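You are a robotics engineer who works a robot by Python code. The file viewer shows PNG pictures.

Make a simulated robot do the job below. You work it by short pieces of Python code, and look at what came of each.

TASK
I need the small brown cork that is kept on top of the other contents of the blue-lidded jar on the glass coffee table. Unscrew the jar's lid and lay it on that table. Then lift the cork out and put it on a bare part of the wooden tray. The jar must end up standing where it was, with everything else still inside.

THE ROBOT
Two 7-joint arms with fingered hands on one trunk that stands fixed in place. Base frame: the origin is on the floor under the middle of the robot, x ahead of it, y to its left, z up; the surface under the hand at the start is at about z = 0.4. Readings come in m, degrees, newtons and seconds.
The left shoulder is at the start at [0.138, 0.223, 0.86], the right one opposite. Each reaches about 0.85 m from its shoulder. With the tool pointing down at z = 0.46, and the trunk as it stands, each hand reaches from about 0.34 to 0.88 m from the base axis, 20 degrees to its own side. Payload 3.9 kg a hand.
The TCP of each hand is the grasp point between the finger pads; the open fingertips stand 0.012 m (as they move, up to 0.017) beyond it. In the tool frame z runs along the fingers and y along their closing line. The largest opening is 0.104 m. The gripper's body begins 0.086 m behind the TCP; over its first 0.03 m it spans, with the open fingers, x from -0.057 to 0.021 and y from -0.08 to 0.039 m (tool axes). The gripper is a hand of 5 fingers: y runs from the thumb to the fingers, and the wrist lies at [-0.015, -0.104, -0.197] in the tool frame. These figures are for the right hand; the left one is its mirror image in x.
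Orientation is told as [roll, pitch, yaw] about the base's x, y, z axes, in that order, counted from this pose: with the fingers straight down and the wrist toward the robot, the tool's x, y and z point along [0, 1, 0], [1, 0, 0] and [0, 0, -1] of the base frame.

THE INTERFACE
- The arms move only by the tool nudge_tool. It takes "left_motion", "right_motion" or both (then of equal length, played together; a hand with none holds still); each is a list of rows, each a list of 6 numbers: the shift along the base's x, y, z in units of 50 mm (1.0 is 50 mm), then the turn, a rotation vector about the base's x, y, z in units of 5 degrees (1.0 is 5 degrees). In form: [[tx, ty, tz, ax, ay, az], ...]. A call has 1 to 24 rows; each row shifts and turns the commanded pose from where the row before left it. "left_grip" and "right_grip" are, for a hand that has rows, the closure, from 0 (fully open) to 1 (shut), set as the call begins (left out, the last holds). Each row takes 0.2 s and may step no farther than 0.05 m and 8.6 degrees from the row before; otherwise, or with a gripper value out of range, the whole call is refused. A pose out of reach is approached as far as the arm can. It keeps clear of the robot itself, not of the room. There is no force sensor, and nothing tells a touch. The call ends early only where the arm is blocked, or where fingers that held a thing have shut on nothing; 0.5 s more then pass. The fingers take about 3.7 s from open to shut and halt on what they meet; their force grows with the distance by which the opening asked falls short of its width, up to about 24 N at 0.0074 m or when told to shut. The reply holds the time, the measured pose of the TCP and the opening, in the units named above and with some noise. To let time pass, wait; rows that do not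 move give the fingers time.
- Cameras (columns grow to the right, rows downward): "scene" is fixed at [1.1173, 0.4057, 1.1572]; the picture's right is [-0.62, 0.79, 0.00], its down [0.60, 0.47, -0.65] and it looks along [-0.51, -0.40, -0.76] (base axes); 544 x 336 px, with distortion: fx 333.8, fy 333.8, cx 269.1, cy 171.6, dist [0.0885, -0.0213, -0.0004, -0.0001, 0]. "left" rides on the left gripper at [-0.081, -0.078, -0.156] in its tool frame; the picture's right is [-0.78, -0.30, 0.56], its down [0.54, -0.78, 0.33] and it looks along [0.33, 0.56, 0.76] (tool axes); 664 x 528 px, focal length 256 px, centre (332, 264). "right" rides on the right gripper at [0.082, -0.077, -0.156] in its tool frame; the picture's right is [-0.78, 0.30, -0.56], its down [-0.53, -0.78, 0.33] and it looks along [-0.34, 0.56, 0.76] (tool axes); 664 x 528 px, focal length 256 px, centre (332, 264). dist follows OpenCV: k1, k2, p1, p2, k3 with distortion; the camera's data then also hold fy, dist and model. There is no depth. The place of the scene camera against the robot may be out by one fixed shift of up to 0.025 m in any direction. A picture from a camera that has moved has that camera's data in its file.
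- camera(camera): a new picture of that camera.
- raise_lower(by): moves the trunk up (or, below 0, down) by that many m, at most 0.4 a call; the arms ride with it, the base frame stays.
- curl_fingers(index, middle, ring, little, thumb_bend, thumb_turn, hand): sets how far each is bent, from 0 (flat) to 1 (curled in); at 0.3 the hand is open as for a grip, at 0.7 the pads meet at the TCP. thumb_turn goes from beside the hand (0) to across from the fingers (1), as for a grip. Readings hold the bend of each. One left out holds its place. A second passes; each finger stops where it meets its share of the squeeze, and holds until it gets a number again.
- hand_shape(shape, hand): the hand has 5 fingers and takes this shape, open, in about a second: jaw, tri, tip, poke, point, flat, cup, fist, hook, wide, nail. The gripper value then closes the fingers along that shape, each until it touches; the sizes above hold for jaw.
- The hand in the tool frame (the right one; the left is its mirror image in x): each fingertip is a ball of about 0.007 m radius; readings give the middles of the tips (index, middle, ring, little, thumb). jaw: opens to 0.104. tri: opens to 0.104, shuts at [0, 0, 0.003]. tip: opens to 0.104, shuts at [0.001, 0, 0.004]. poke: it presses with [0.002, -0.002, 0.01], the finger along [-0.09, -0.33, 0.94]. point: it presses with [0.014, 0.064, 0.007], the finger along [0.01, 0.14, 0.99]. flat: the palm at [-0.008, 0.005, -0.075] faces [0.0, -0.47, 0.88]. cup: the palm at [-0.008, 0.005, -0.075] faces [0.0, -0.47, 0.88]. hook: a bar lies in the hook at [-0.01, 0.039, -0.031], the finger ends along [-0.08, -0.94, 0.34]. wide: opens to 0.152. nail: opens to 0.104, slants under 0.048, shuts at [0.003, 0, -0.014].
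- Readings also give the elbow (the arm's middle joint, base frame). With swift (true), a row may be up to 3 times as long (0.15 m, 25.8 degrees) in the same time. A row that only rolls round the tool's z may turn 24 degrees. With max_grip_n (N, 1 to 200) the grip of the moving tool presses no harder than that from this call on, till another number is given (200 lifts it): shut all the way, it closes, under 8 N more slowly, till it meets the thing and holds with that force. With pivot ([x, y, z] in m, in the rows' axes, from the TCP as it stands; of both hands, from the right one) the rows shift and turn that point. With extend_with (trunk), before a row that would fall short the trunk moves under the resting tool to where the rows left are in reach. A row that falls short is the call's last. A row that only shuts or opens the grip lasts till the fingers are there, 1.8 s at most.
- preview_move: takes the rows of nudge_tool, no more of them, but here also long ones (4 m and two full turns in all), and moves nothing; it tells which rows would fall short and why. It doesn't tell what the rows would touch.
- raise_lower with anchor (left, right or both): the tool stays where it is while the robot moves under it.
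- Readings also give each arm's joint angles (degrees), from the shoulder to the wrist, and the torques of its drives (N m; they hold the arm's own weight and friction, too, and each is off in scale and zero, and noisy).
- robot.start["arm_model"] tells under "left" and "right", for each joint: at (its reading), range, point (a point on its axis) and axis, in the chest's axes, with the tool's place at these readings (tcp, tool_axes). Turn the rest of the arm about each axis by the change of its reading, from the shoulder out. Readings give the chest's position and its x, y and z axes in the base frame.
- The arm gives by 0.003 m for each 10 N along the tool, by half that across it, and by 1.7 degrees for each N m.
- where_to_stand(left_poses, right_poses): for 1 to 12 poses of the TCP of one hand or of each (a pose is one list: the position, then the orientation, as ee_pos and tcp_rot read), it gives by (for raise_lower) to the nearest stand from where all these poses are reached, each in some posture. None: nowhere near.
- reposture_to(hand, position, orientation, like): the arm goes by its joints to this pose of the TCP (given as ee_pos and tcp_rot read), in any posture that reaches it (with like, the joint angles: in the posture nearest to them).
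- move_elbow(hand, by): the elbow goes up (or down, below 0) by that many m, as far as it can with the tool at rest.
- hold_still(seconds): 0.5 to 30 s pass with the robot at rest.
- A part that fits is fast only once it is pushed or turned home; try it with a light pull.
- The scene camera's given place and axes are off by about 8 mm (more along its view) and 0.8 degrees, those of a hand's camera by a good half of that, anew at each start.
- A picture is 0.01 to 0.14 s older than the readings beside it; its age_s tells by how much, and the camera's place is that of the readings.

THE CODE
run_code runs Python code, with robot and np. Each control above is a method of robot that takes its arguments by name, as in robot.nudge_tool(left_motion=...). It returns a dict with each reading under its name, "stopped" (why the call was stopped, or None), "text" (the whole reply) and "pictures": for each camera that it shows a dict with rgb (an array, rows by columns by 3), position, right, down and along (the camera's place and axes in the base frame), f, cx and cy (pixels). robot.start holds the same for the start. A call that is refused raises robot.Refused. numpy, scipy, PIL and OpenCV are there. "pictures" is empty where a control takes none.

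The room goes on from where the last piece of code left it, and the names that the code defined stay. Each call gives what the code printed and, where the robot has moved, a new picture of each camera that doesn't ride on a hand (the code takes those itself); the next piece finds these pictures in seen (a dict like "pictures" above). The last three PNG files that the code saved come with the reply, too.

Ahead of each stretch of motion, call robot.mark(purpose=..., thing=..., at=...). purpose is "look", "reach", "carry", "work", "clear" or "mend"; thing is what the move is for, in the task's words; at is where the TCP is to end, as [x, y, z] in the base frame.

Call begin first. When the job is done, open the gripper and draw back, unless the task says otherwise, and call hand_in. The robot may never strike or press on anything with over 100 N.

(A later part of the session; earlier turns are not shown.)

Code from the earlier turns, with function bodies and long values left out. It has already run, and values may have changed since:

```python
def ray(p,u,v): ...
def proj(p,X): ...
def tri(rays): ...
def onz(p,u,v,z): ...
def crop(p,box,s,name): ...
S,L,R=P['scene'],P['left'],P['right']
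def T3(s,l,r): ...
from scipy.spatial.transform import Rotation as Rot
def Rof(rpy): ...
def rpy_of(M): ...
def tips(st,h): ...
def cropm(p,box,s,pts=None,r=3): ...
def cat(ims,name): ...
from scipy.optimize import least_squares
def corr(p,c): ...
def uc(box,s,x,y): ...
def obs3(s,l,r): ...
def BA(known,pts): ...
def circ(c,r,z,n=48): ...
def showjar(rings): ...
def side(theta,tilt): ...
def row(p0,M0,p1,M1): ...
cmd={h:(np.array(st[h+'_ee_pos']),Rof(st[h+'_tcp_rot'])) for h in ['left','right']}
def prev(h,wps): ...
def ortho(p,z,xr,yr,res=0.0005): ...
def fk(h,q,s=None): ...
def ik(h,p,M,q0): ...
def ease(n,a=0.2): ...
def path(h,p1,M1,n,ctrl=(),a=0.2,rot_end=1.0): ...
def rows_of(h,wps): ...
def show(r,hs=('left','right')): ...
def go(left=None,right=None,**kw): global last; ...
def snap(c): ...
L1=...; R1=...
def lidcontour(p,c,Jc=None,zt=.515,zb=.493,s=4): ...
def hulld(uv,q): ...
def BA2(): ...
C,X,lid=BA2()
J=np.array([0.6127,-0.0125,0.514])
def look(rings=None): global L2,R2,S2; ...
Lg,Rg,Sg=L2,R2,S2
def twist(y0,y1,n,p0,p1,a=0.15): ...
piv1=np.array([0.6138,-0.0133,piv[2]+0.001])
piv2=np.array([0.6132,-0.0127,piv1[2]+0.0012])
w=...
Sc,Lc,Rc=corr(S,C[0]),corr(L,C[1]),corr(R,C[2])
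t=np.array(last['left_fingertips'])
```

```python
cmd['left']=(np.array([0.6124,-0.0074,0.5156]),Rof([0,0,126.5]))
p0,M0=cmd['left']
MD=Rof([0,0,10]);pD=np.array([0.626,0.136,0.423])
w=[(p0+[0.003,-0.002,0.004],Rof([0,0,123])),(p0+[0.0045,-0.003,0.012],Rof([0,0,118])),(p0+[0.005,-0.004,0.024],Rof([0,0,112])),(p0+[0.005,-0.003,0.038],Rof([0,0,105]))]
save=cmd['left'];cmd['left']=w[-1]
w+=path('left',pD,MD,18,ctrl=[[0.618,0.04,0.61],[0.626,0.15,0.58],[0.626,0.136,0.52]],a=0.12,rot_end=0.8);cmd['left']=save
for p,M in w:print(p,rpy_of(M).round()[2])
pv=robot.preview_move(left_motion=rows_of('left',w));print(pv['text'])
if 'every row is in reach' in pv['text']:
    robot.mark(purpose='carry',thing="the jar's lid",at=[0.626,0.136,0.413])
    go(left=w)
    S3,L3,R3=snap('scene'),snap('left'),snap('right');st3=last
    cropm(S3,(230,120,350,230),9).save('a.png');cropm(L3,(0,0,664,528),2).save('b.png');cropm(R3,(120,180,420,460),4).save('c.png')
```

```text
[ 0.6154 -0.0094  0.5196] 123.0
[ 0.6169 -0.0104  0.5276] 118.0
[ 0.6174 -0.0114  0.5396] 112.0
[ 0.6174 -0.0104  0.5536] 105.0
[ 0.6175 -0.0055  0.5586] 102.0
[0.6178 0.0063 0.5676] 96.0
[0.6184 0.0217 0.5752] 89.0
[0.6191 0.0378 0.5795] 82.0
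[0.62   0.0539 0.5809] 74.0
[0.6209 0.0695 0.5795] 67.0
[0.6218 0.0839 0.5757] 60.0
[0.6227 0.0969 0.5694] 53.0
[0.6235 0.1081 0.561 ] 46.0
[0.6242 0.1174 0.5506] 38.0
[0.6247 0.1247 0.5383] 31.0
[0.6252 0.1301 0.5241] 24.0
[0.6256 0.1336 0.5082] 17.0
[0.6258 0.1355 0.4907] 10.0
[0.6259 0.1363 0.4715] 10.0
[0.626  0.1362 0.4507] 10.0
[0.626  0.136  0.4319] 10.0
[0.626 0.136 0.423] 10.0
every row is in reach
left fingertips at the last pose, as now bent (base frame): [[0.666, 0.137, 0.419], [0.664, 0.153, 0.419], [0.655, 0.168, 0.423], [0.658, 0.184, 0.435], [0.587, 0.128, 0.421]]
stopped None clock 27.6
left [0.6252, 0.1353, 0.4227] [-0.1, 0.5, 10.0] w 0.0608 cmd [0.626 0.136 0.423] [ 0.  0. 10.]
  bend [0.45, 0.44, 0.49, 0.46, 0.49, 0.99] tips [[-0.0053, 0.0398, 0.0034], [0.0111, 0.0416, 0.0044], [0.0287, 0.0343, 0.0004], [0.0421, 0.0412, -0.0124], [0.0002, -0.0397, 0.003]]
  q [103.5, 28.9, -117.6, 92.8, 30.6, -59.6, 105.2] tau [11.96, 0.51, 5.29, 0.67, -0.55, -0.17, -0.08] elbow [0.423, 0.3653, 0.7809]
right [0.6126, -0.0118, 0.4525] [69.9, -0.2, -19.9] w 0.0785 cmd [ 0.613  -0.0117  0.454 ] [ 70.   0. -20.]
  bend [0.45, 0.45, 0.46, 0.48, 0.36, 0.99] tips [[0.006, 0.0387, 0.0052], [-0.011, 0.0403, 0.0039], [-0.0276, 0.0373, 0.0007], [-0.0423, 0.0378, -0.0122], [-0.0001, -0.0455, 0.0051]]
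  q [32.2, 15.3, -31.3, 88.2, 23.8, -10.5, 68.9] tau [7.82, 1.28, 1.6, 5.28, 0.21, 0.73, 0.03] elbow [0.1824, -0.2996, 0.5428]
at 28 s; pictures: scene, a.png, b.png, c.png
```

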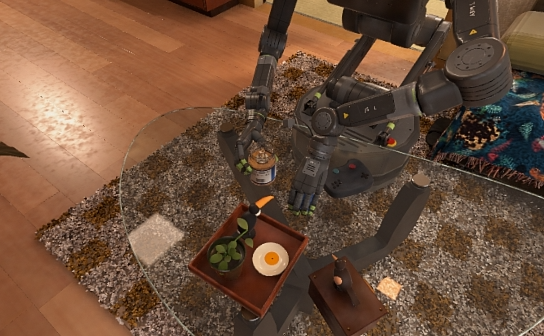

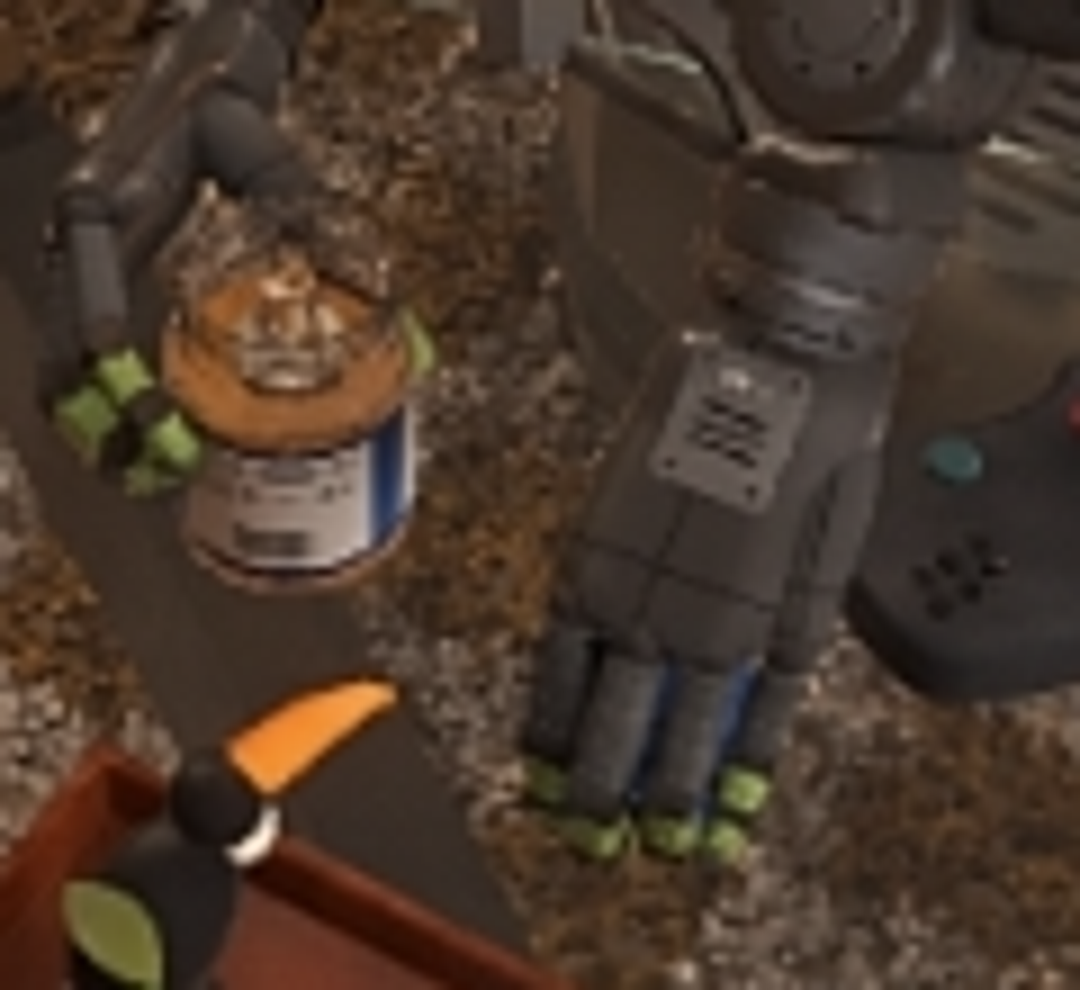

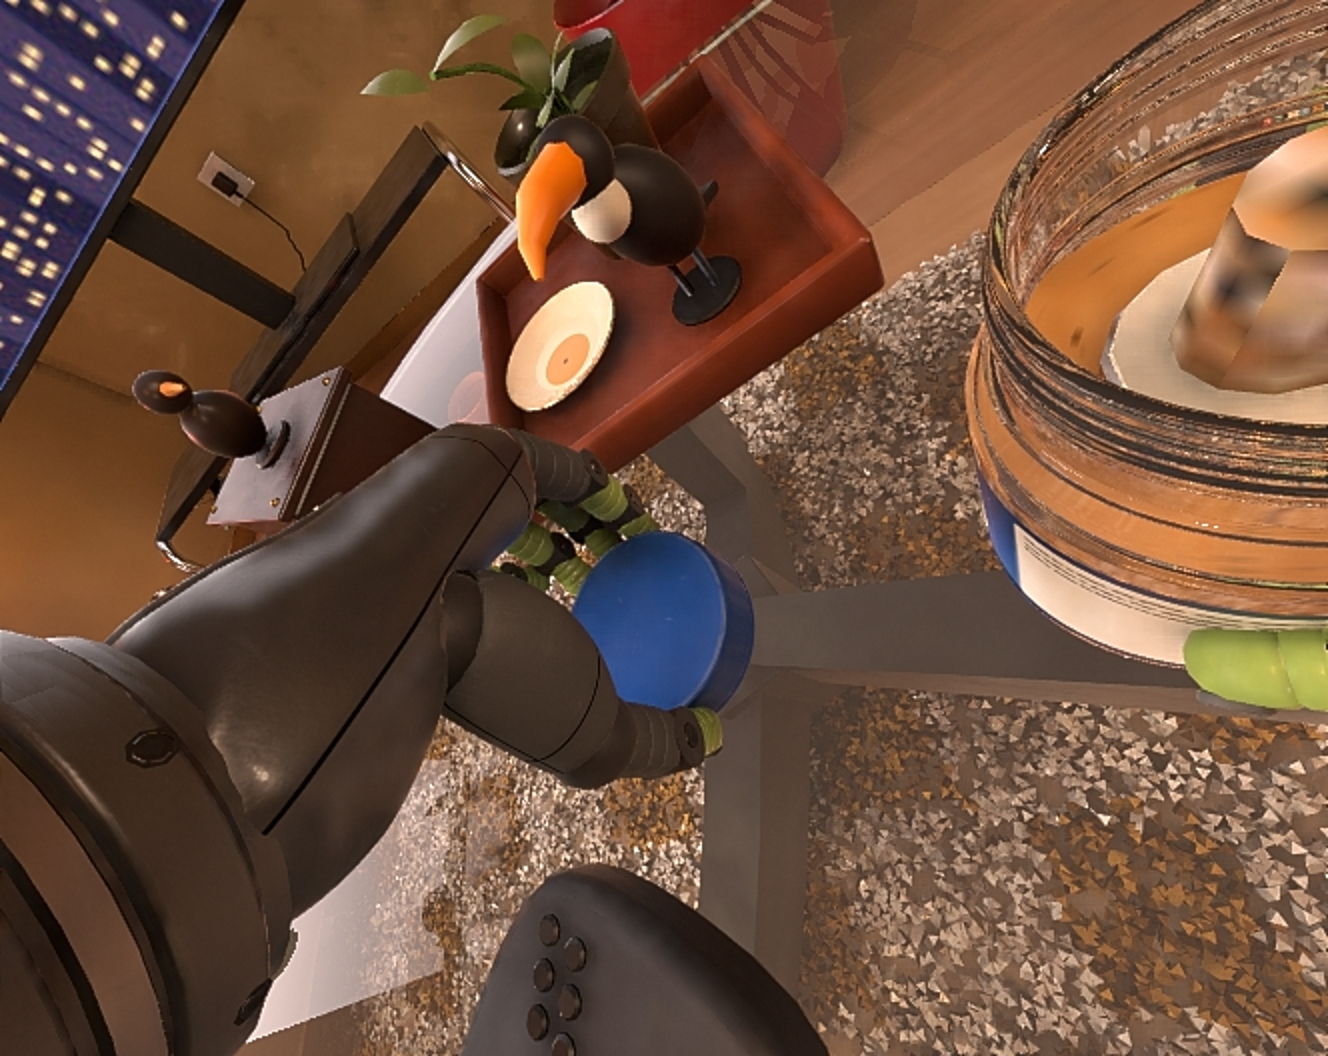

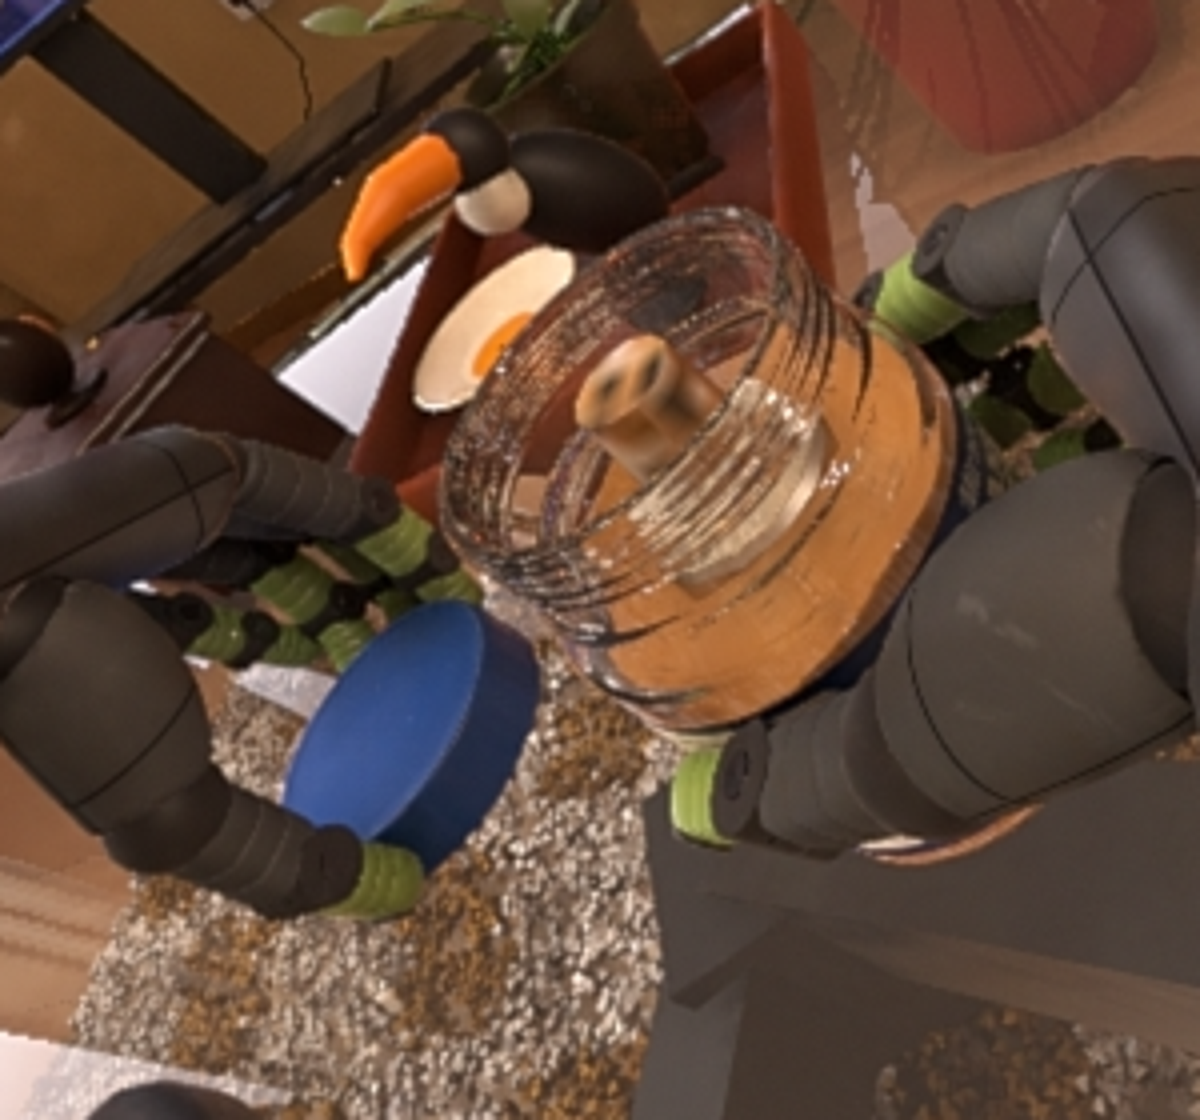

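```python
def avg(n=6,keys=('left_ee_pos','left_joint torques','left_tcp_rot')):
    rs=[robot.camera(camera='left') for _ in range(n)]
    return {k:np.mean([r[k] for r in rs],0) for k in keys if k in rs[0]}
print(avg(3))
go(left=[(np.array([pD[0],pD[1],z]),MD) for z in (0.4185,0.415,0.4122)])
print(avg(3))
L4,R4=snap('left'),snap('right')
cat([cropm(L3,(260,230,400,400),5),cropm(L4,(260,230,400,400),5)],'b.png');cat([cropm(R3,(160,290,280,430),6),cropm(R4,(160,290,280,430),6)],'c.png')
```

```text
{}
stopped None clock 28.4
left [0.6269, 0.135, 0.4127] [-0.1, 0.5, 9.9] w 0.0608 cmd [0.626  0.136  0.4122] [ 0.  0. 10.]
  bend [0.45, 0.44, 0.49, 0.46, 0.49, 0.99] tips [[-0.0053, 0.0398, 0.0034], [0.0111, 0.0416, 0.0044], [0.0287, 0.0343, 0.0004], [0.0421, 0.0412, -0.0124], [0.0002, -0.0397, 0.003]]
  q [102.1, 28.3, -117.5, 91.3, 29.6, -58.9, 105.4] tau [11.12, 0.34, 5.35, 0.87, -0.62, -0.09, 0.02] elbow [0.4216, 0.3629, 0.7737]
right [0.6126, -0.0119, 0.4526] [69.8, -0.3, -19.9] w 0.0784 cmd [ 0.613  -0.0117  0.454 ] [ 70.   0. -20.]
  bend [0.45, 0.44, 0.46, 0.48, 0.36, 0.99] tips [[0.006, 0.0387, 0.0052], [-0.0115, 0.0399, 0.0058], [-0.0276, 0.0373, 0.0007], [-0.0423, 0.0378, -0.0122], [-0.0001, -0.0455, 0.0051]]
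  q [32.2, 15.3, -31.3, 88.2, 23.8, -10.5, 68.9] tau [7.6, 0.9, 1.58, 4.89, 0.16, 0.76, -0.04] elbow [0.1824, -0.2996, 0.5428]
{}
at 28 s; pictures: scene, b.png, c.png
```

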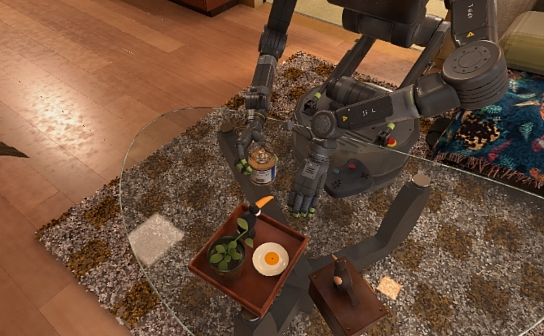

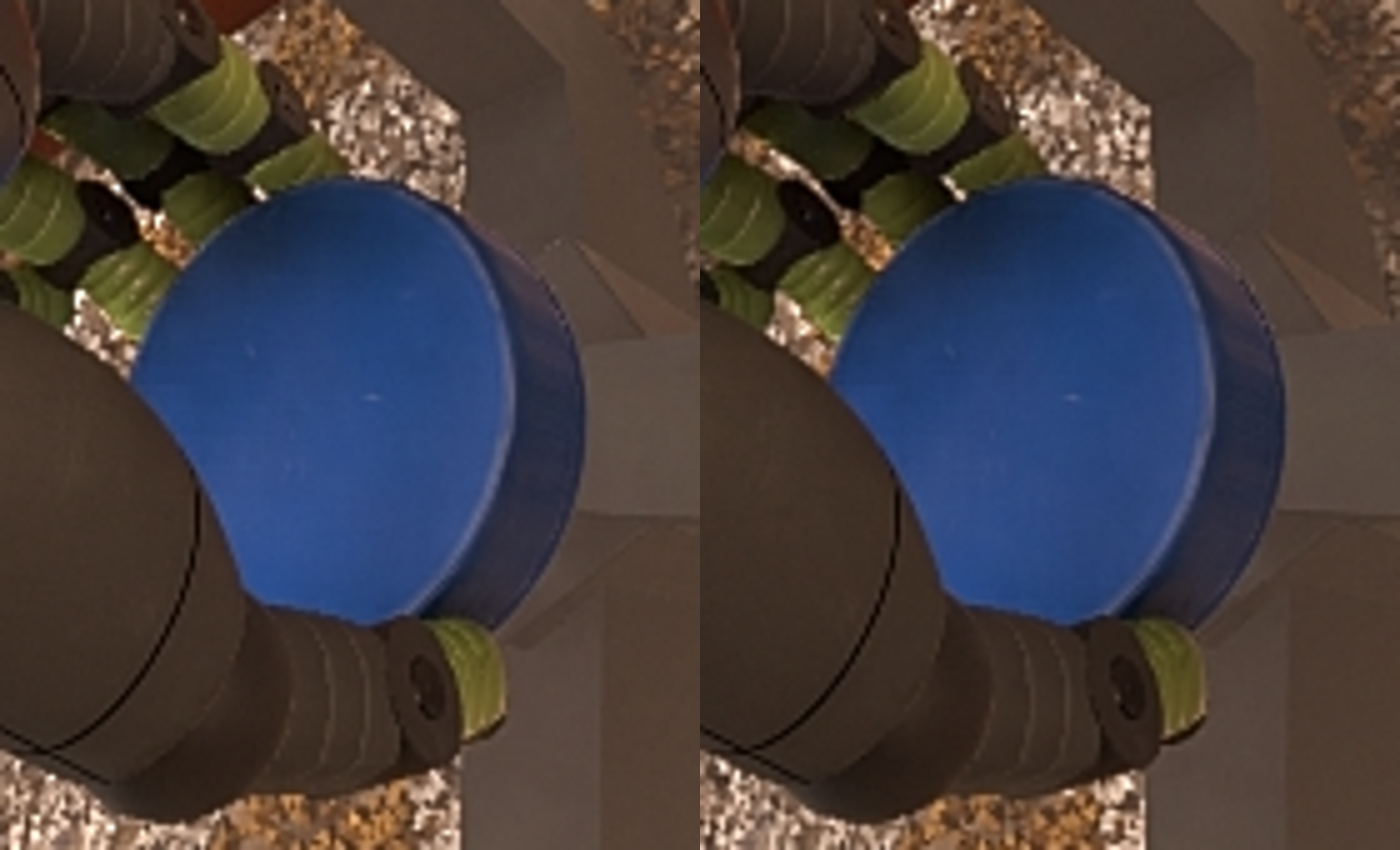

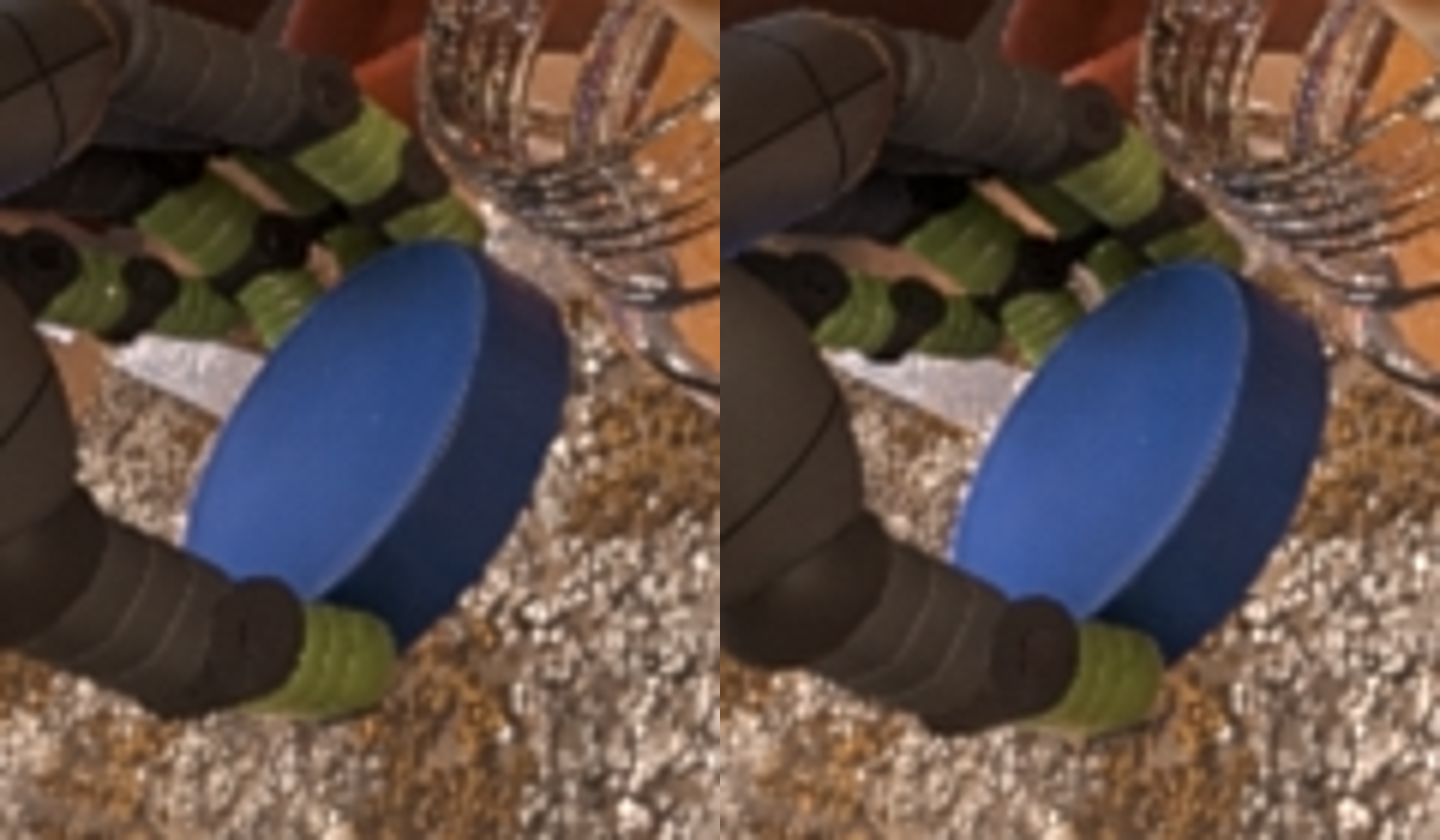

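```python
L3c,R3c,L4c,R4c=corr(L3,C[1]),corr(R3,C[2]),corr(L4,C[1]),corr(R4,C[2])
PX=np.array([X[n] for n in ['c1','c2','c3','c4','candle','beak']])
cropm(L3c,(230,20,460,250),5,PX).save('a.png')
cropm(corr(Rg,C[2]),(180,170,380,350),6,PX).save('b.png')
cat([cropm(corr(R1,C[2]),(180,190,320,350),6,PX),cropm(corr(L1,C[1]),(390,450,470,528),8,PX)],'c.png')
```

```text
at 28 s; pictures: a.png, b.png, c.png
```

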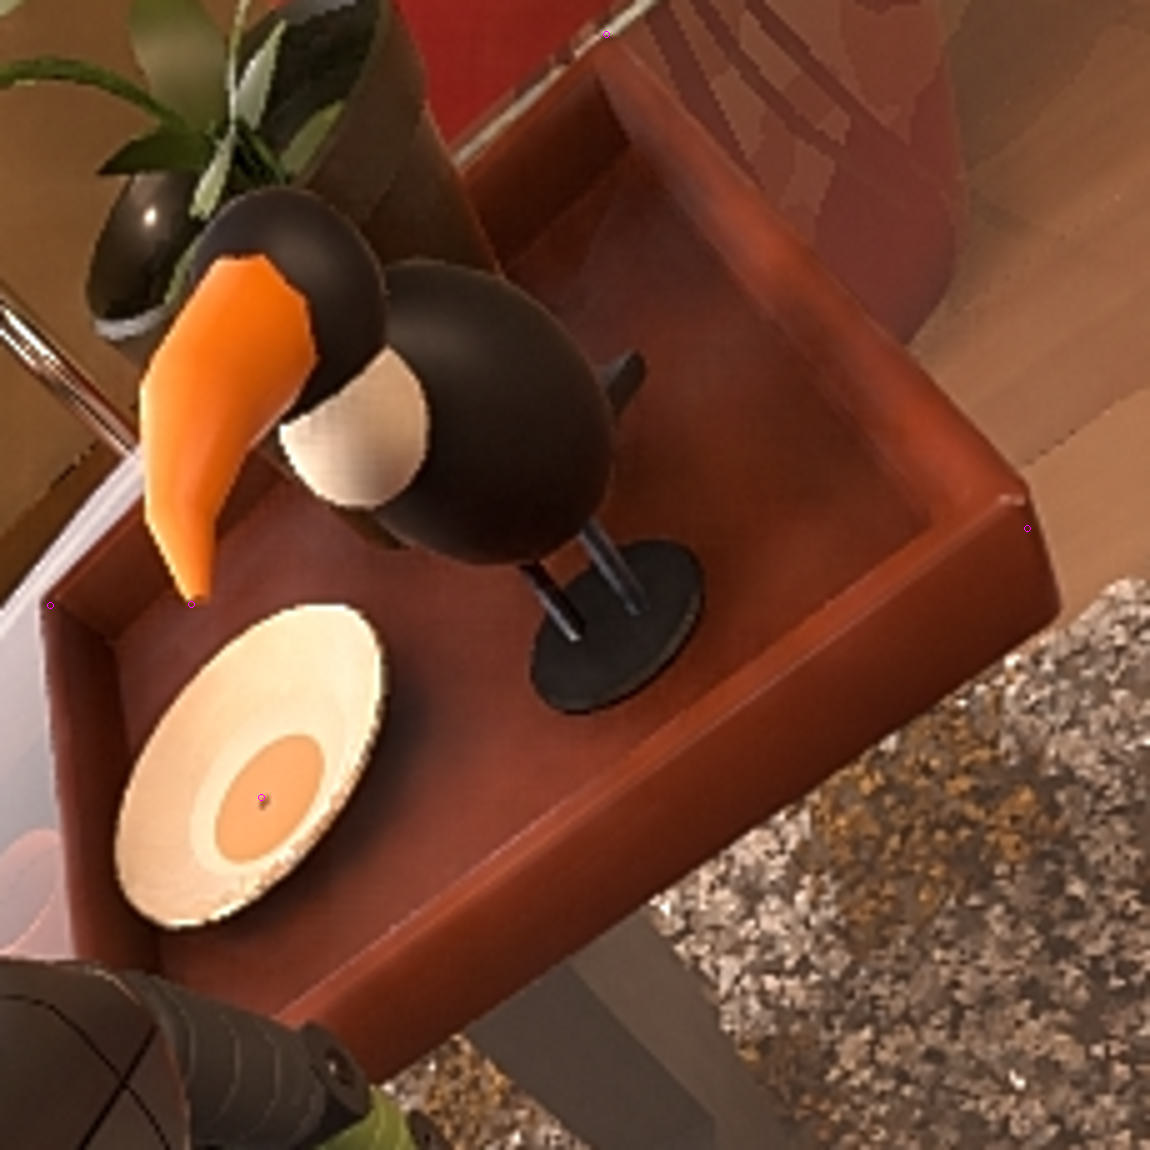

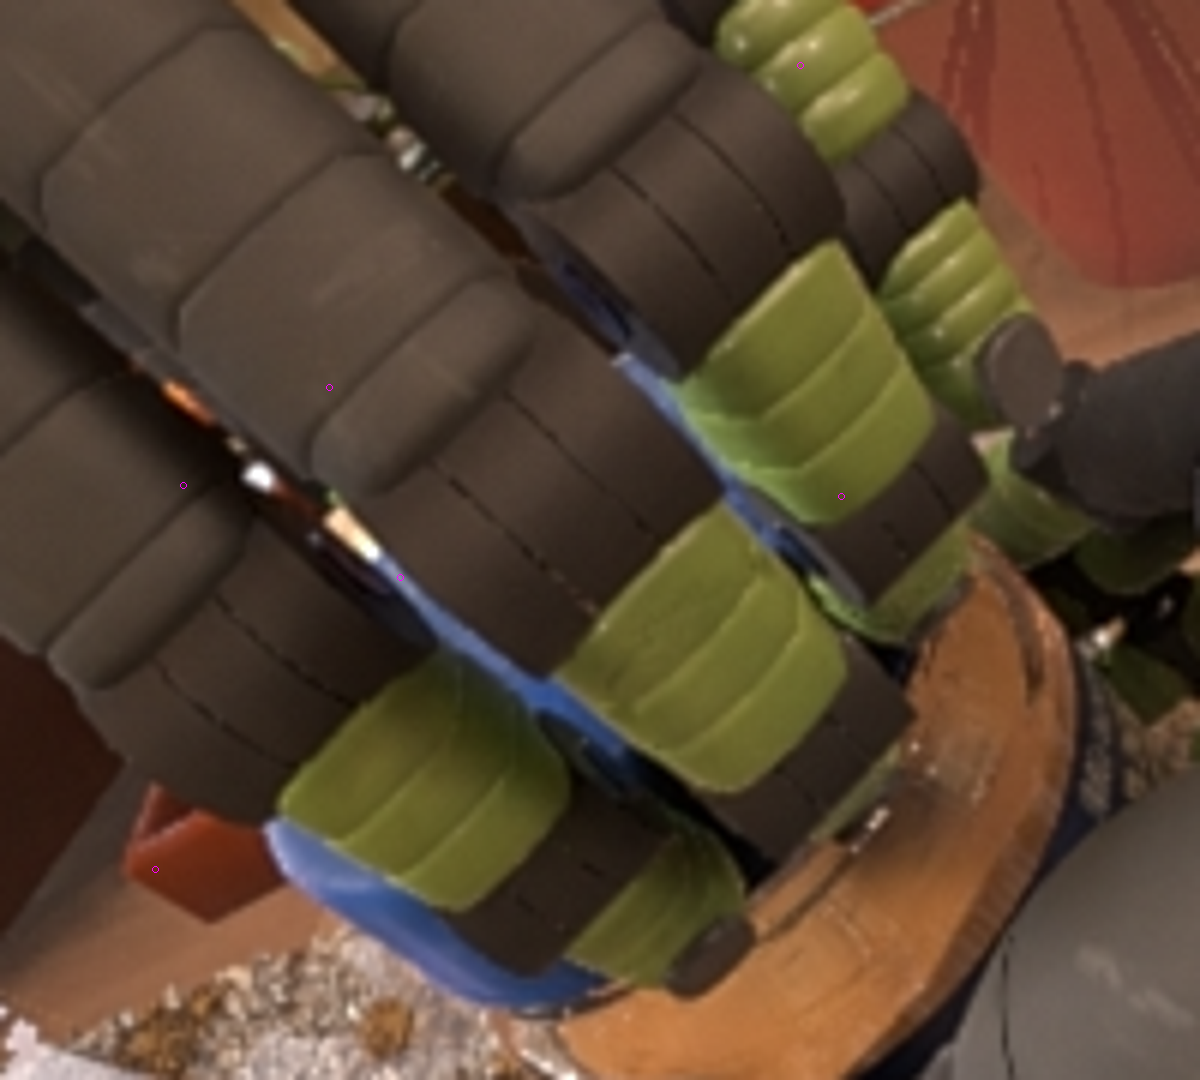

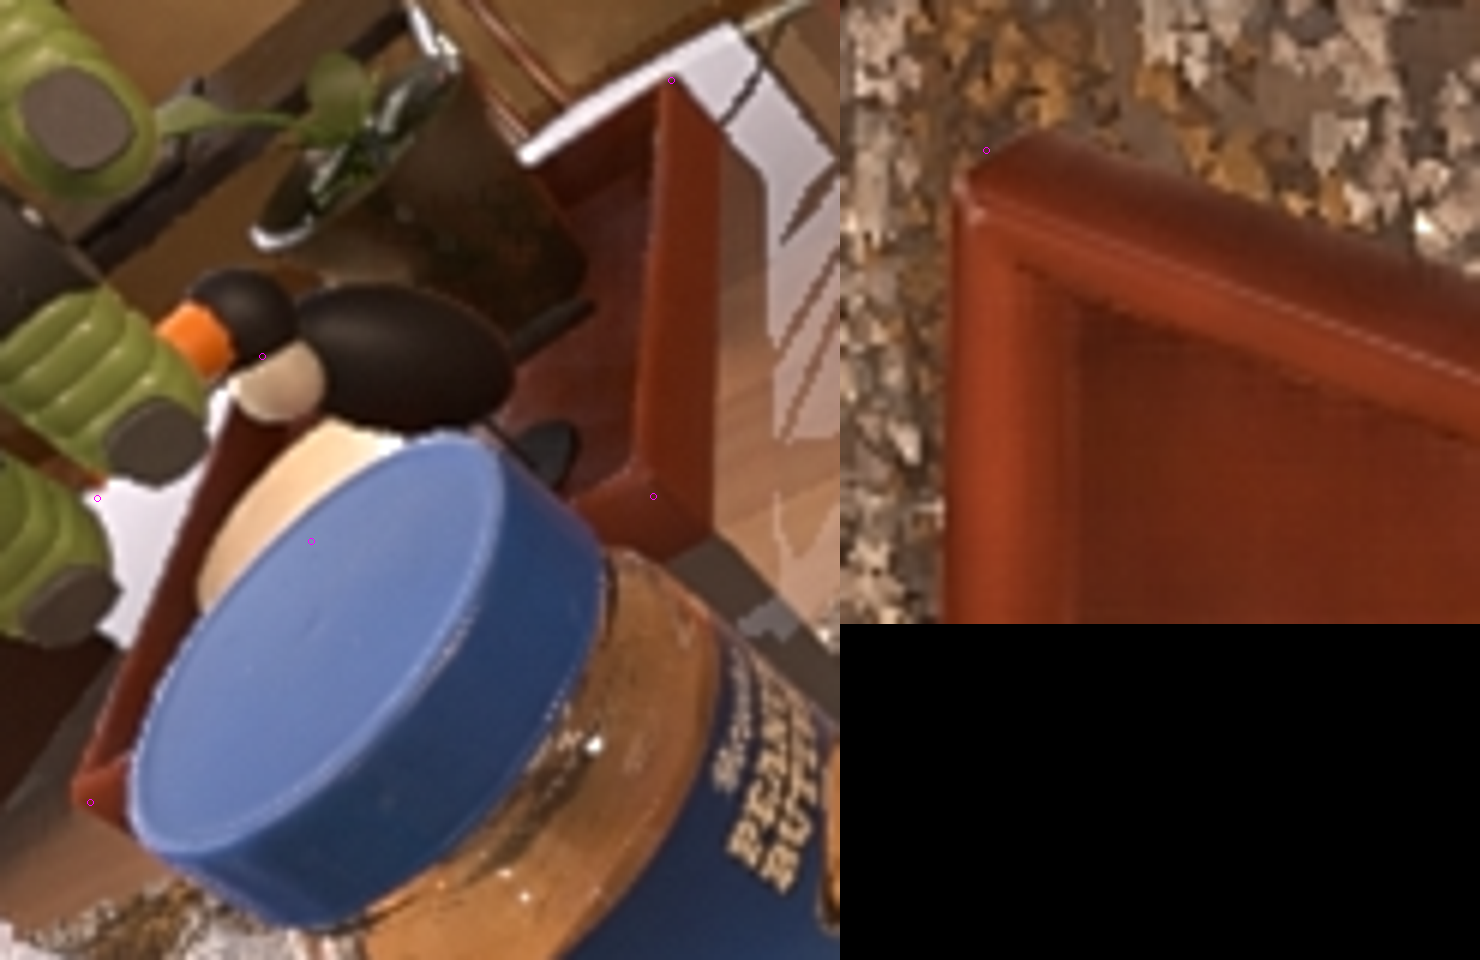

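```python
L1c,R1c=corr(L1,C[1]),corr(R1,C[2])
a=lambda x,y:ray(L3c,*uc((230,20),5,x,y));b=lambda x,y:ray(R1c,*uc((180,190),6,x,y));c=lambda x,y:ray(L1c,*uc((390,450),8,x-840,y))
print('c1 bottom',tri([a(1061,615),b(716,531),c(1037,130)]))
print('c1 top',tri([a(1012,497),b(637,472),c(970,208)]))
print('c1 floor',tri([a(935,535),c(1078,292)]))
pp=np.concatenate([circ(J,.032,.511),circ(J,.008,.508,16),circ(J,.01,.485,16)])
cropm(L3c,(470,0,664,260),4,pp,2).save('a.png');cropm(R3c,(215,215,365,365),7,pp,2).save('b.png');cropm(corr(S3,C[0]),(240,135,285,180),20,pp,2).save('c.png')
```

```text
c1 bottom (array([0.7362, 0.0159, 0.3996]), [0.0005, 0.0016, 0.0012])
c1 top (array([0.736 , 0.0176, 0.4273]), [0.0014, 0.0008, 0.0008])
c1 floor (array([0.7418, 0.0286, 0.422 ]), [0.0006, 0.0006])
at 28 s; pictures: a.png, b.png, c.png
```

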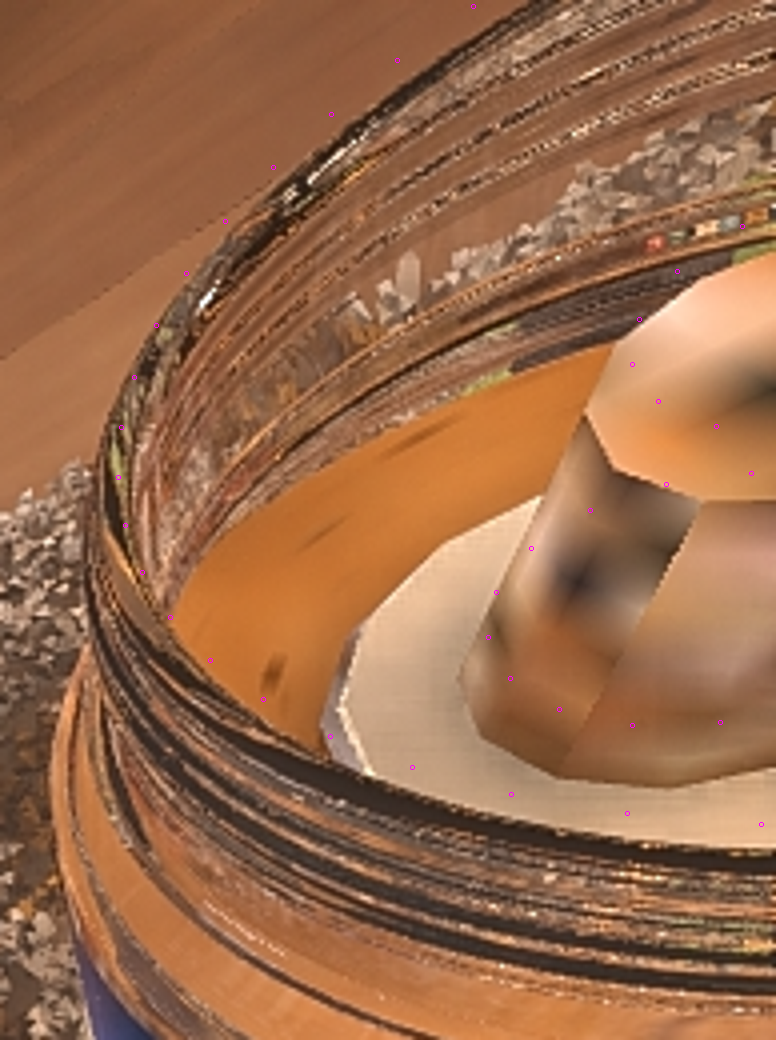

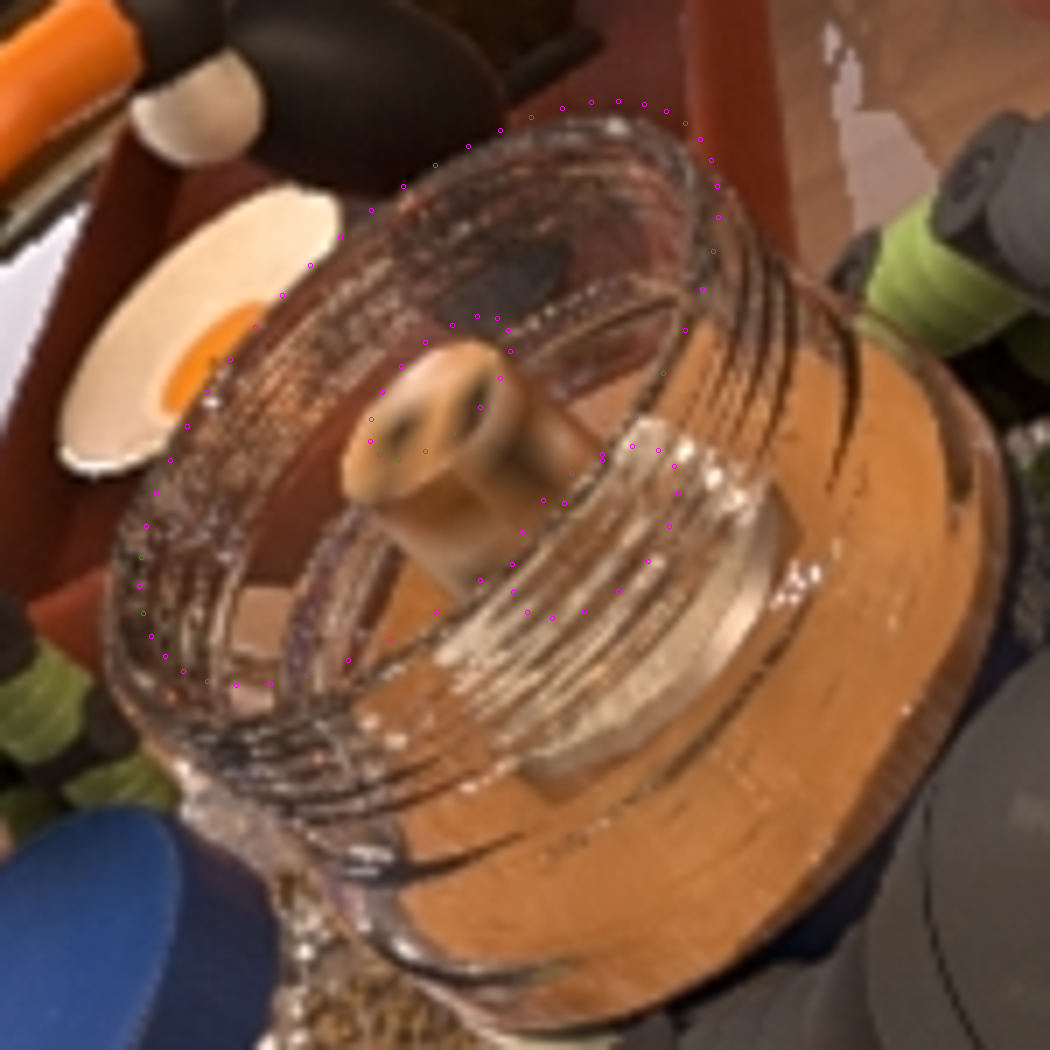

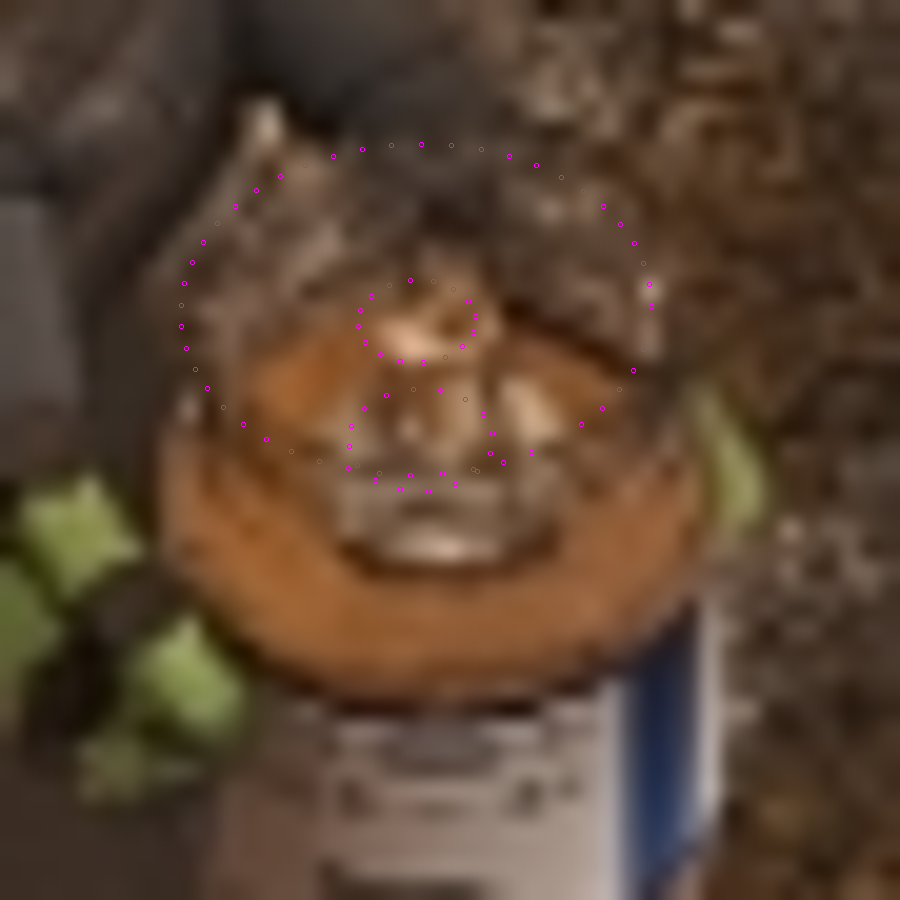

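```python
def fitcirc(obs,x0):
    def f(x):
        r=[]
        for p,q in obs:r+=list(hulld(proj(p,circ(x,x[3],x[2],90)),np.array(q)))
        return r
    o=least_squares(f,x0,x_scale=.01);return o.x,round(float(np.std(o.fun)),2)
U=lambda box,s,l:[uc(box,s,*q) for q in l]
bl,br=(470,0),(215,215)
ck,e=fitcirc([(R3c,U(br,7,[(343,465),(365,405),(420,355),(470,340),(505,365),(492,420),(440,478),(375,505)])),(L3c,U(bl,4,[(587,412),(615,345),(695,283),(615,468),(698,498),(776,500),(776,250)]))],[.612,-.011,.507,.009]);print('cork top',ck,e)
for z in (.484,.486,.488):print(z,[round(np.linalg.norm(onz(L3c,*q,z)[:2]-ck[:2]),4) for q in U(bl,4,[(460,680),(478,735),(562,777),(670,787),(776,768)])])
rim,e=fitcirc([(R3c,U(br,7,[(110,590),(122,520),(200,392),(380,215),(480,143),(600,113),(680,150)])),(L3c,U(bl,4,[(530,0),(380,108),(230,235),(112,400),(92,490)]))],[.612,-.011,.51,.032]);print('rim',rim,e)
sa,e=fitcirc([(L3c,U((230,20),5,[(116,850),(135,770),(200,670),(290,607),(350,607),(386,680),(365,770),(290,865),(180,927),(135,905)])),(Rc,U((0,0),2,[(143,250),(165,225),(200,221),(250,241),(275,272),(165,288)])),(Sc,U((0,0),3,[(757,777),(811,727),(865,777),(811,828)])),(R3c,U(br,7,[(60,450),(90,350),(180,248),(290,185),(342,215)]))],[.806,.175,.42,.043]);print('saucer',sa,e)
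r0=lambda x,y:ray(Rc,*uc((0,0),2,x,y));s0=lambda x,y:ray(Sc,*uc((0,0),3,x,y));r3=lambda x,y:ray(R3c,*uc((120,180),4,x,y));l0=lambda x,y:ray(Lc,*uc((0,0),2,x,y))
print('head',tri([a(285,295),b(238,322),r0(278,297),s0(762,626),r3(463,148)]))
print('body',tri([a(480,410),b(402,355),r0(308,323),r3(585,187)]))
print('base',tri([a(618,627),r0(301,357)]))
print('chest',tri([a(355,430),b(278,382),r3(492,200)]))
print('beak tip',tri([a(198,598),r0(192,317),r3(355,277),s0(821,592)]))
print('c2 top',tri([r3(330,538),r0(47,284),s0(924,714),l0(847,516)]))
print('c3 floor',tri([a(112,640),r0(240,176)]), 'c4 floor',tri([a(632,145),l0(880,307)]))
cat([ortho(p,0.427,(0.70,0.86),(0.06,0.24),0.00035) for p in (Sc,L3c,Rc)],'a.png')
cat([ortho(p,0.406,(0.70,0.86),(0.06,0.24),0.00035) for p in (Sc,L3c,Rc)],'b.png')
def MT(yaw,tilt): return Rof([0,0,yaw])@Rot.from_euler('y',tilt,degrees=True).as_matrix()
print(MT(-90,20))
for yaw,tilt in [(-30,0),(-45,0),(-60,10),(-60,20),(-75,15),(-75,25),(-90,20),(-90,30),(-30,-15)]:
    print(yaw,tilt,robot.where_to_stand(left_poses=[[0.75,0.16,0.425]+[float(v) for v in rpy_of(MT(yaw,tilt))]])['text'])
```

```text
cork top [ 0.6107 -0.0105  0.5072  0.0087] 0.67
0.484 [np.float64(0.0105), np.float64(0.0112), np.float64(0.0112), np.float64(0.0113), np.float64(0.0112)]
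0.486 [np.float64(0.011), np.float64(0.0121), np.float64(0.0124), np.float64(0.0124), np.float64(0.0121)]
0.488 [np.float64(0.0117), np.float64(0.0131), np.float64(0.0136), np.float64(0.0136), np.float64(0.0131)]
rim [ 0.6089 -0.0106  0.5109  0.0336] 0.82
saucer [0.8107 0.1735 0.4177 0.0428] 0.61
head (array([0.7668, 0.0901, 0.499 ]), [0.0005, 0.0002, 0.0009, 0.0007, 0.0014])
body (array([0.787 , 0.0805, 0.4598]), [0.0015, 0.0002, 0.0012, 0.0014])
base (array([0.7876, 0.0834, 0.4064]), [0.0001, 0.0001])
chest (array([0.7607, 0.0922, 0.4828]), [0.0011, 0.0006, 0.0013])
beak tip (array([0.7132, 0.108 , 0.5021]), [0.001, 0.0007, 0.0014, 0.0007])
c2 top (array([0.7141, 0.2141, 0.4246]), [0.0016, 0.001, 0.0019, 0.0021])
c3 floor (array([0.9211, 0.2305, 0.4033]), [0.0003, 0.0003]) c4 floor (array([0.9416, 0.0458, 0.4022]), [0.0018, 0.0018])
[[ 0.9397  0.      0.342 ]
 [ 0.     -1.      0.    ]
 [ 0.342   0.     -0.9397]]
-30 0 by: 0.0
-45 0 by: 0.0
-60 10 by: 0.0
-60 20 by: 0.0
-75 15 by: None
-75 25 by: 0.0
-90 20 by: None
-90 30 by: 0.0
-30 -15 by: None
at 28 s; pictures: scene, a.png, b.png
```

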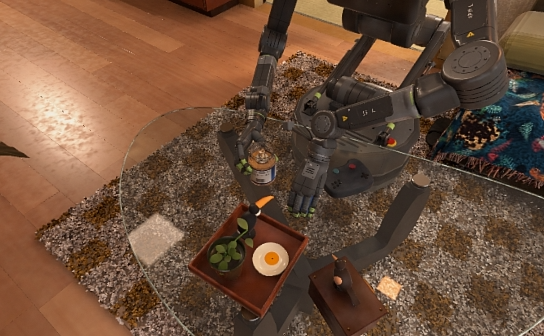

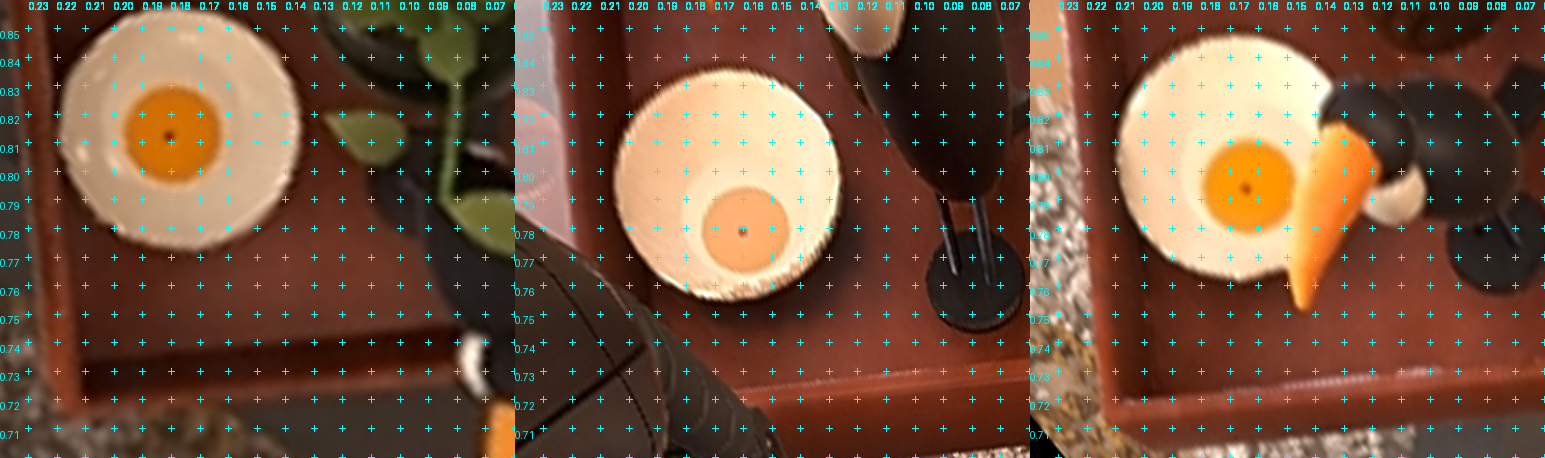

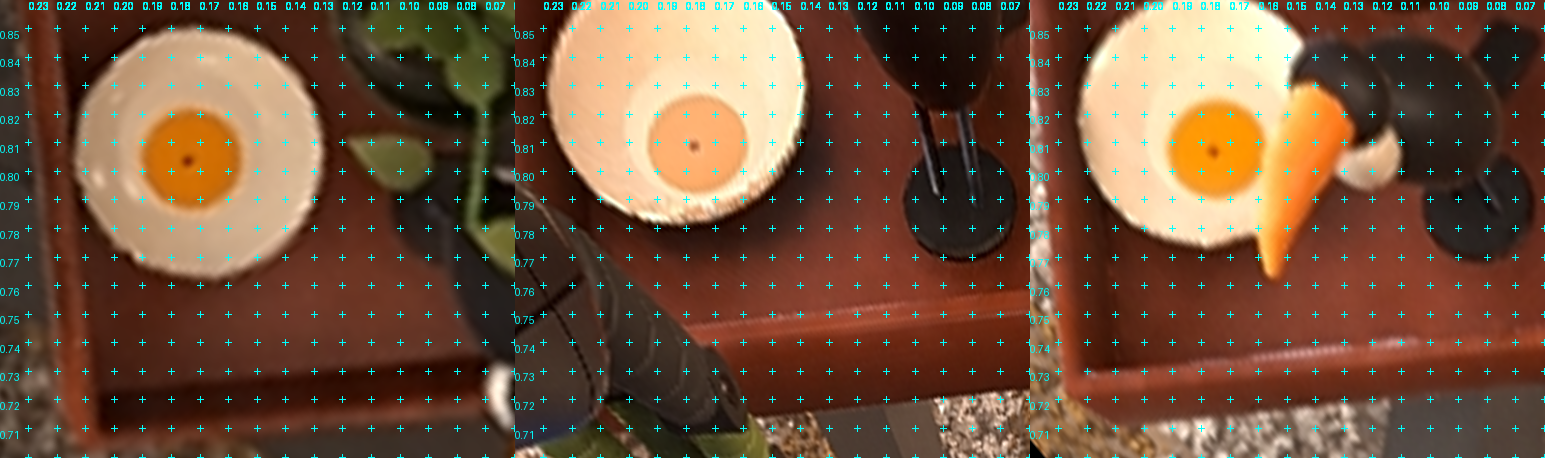

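```python
robot.mark(purpose='clear',thing="the jar's lid",at=[0.626,0.136,0.46])
go(left=[cmd['left']],left_grip=0.17)
L5,R5=snap('left'),snap('right')
cat([cropm(R4,(160,290,280,430),6),cropm(R5,(160,290,280,430),6)],'a.png')
if last['left_gripper_width']>0.08:
    MP=MT(-50,0);pA=np.array([0.611,-0.0105,0.555])
    w=path('left',pA,MP,15,ctrl=[[0.626,0.136,0.53],[0.626,0.14,0.60],[0.615,0.04,0.585]],a=0.2)
    ss=ease(15,0.2);w=[(p,Rof([0,0,10-60*np.clip((s-0.1)/0.9,0,1)])) for (p,M),s in zip(w,ss)]
    robot.mark(purpose='reach',thing='the cork',at=[0.611,-0.0105,0.506])
    go(left=w)
    last=robot.hand_shape(shape='tip',hand='left');show(last,['left'])
    S6,L6,R6=snap('scene'),snap('left'),snap('right')
    pp=np.concatenate([circ(rim,rim[3],rim[2]),circ(ck,ck[3],ck[2],16),tips(last,'left')])
    cropm(corr(L6,C[1]),(220,180,480,440),4,pp,2).save('b.png');cropm(corr(R6,C[2]),(0,100,400,460),3,pp,2).save('c.png')
```

```text
stopped None clock 30.0
left [0.6264, 0.1372, 0.4123] [-0.1, 0.5, 10.0] w 0.0881 cmd [0.626  0.136  0.4122] [ 0.  0. 10.]
  bend [0.36, 0.36, 0.37, 0.37, 0.36, 0.98] tips [[-0.0062, 0.051, 0.0042], [0.0108, 0.0511, 0.0038], [0.0286, 0.0501, -0.0004], [0.0431, 0.0508, -0.0162], [-0.0004, -0.051, 0.0028]]
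  q [102.0, 28.3, -117.5, 91.2, 29.5, -58.8, 105.4] tau [11.86, 0.67, 5.66, 0.52, -0.69, -0.09, -0.05] elbow [0.4216, 0.3629, 0.7737]
right [0.6125, -0.0119, 0.4525] [69.8, -0.4, -20.1] w 0.0784 cmd [ 0.613  -0.0117  0.454 ] [ 70.   0. -20.]
  bend [0.45, 0.44, 0.46, 0.48, 0.36, 0.99] tips [[0.006, 0.0387, 0.0052], [-0.0115, 0.0399, 0.0058], [-0.0276, 0.0373, 0.0007], [-0.0423, 0.0378, -0.0122], [-0.0001, -0.0455, 0.0051]]
  q [32.2, 15.3, -31.3, 88.2, 23.7, -10.5, 68.9] tau [8.03, 1.73, 1.52, 4.9, 0.2, 0.71, 0.04] elbow [0.1824, -0.2996, 0.5428]
stopped None clock 33.4
left [0.6124, -0.0098, 0.5562] [0.0, 0.2, -50.2] w 0.088 cmd [ 0.611  -0.0105  0.555 ] [  0.   0. -50.]
  bend [0.36, 0.36, 0.37, 0.37, 0.36, 0.98] tips [[-0.0062, 0.051, 0.0042], [0.0108, 0.0511, 0.0038], [0.0286, 0.0501, -0.0004], [0.0431, 0.0508, -0.0162], [-0.0004, -0.051, 0.0028]]
  q [123.2, 21.6, -118.9, 95.1, 68.3, -30.4, 39.2] tau [12.41, -0.25, 6.06, -1.14, -0.24, 0.69, -0.01] elbow [0.4494, 0.327, 0.88]
right [0.6126, -0.0121, 0.4523] [69.9, -0.3, -19.9] w 0.0791 cmd [ 0.613  -0.0117  0.454 ] [ 70.   0. -20.]
  bend [0.45, 0.45, 0.46, 0.48, 0.35, 0.99] tips [[0.006, 0.0387, 0.0052], [-0.0115, 0.0399, 0.0058], [-0.027, 0.0379, 0.0005], [-0.0423, 0.0378, -0.0122], [-0.0001, -0.0455, 0.0051]]
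  q [32.2, 15.3, -31.2, 88.5, 23.7, -10.7, 68.9] tau [7.43, 0.26, 1.41, 5.26, 0.22, 0.91, 0.0] elbow [0.1822, -0.3012, 0.545]
stopped None clock 34.3
left [0.6126, -0.0098, 0.5557] [-0.1, 0.3, -50.2] w 0.0967 cmd [ 0.611  -0.0105  0.555 ] [  0.   0. -50.]
  bend [0.31, 0.92, 0.93, 0.93, 0.34, 0.97] tips [[-0.0007, 0.0563, 0.0028], [0.0094, -0.0029, -0.0462], [0.0259, -0.0068, -0.0531], [0.0377, -0.0086, -0.0564], [0.0, -0.059, 0.0022]]
  q [123.1, 21.6, -119.0, 95.0, 68.4, -30.4, 39.1] tau [13.1, 0.94, 6.36, -1.0, -0.19, 0.59, -0.03] elbow [0.4479, 0.3265, 0.8825]
at 36 s; pictures: scene, a.png, b.png, c.png
```

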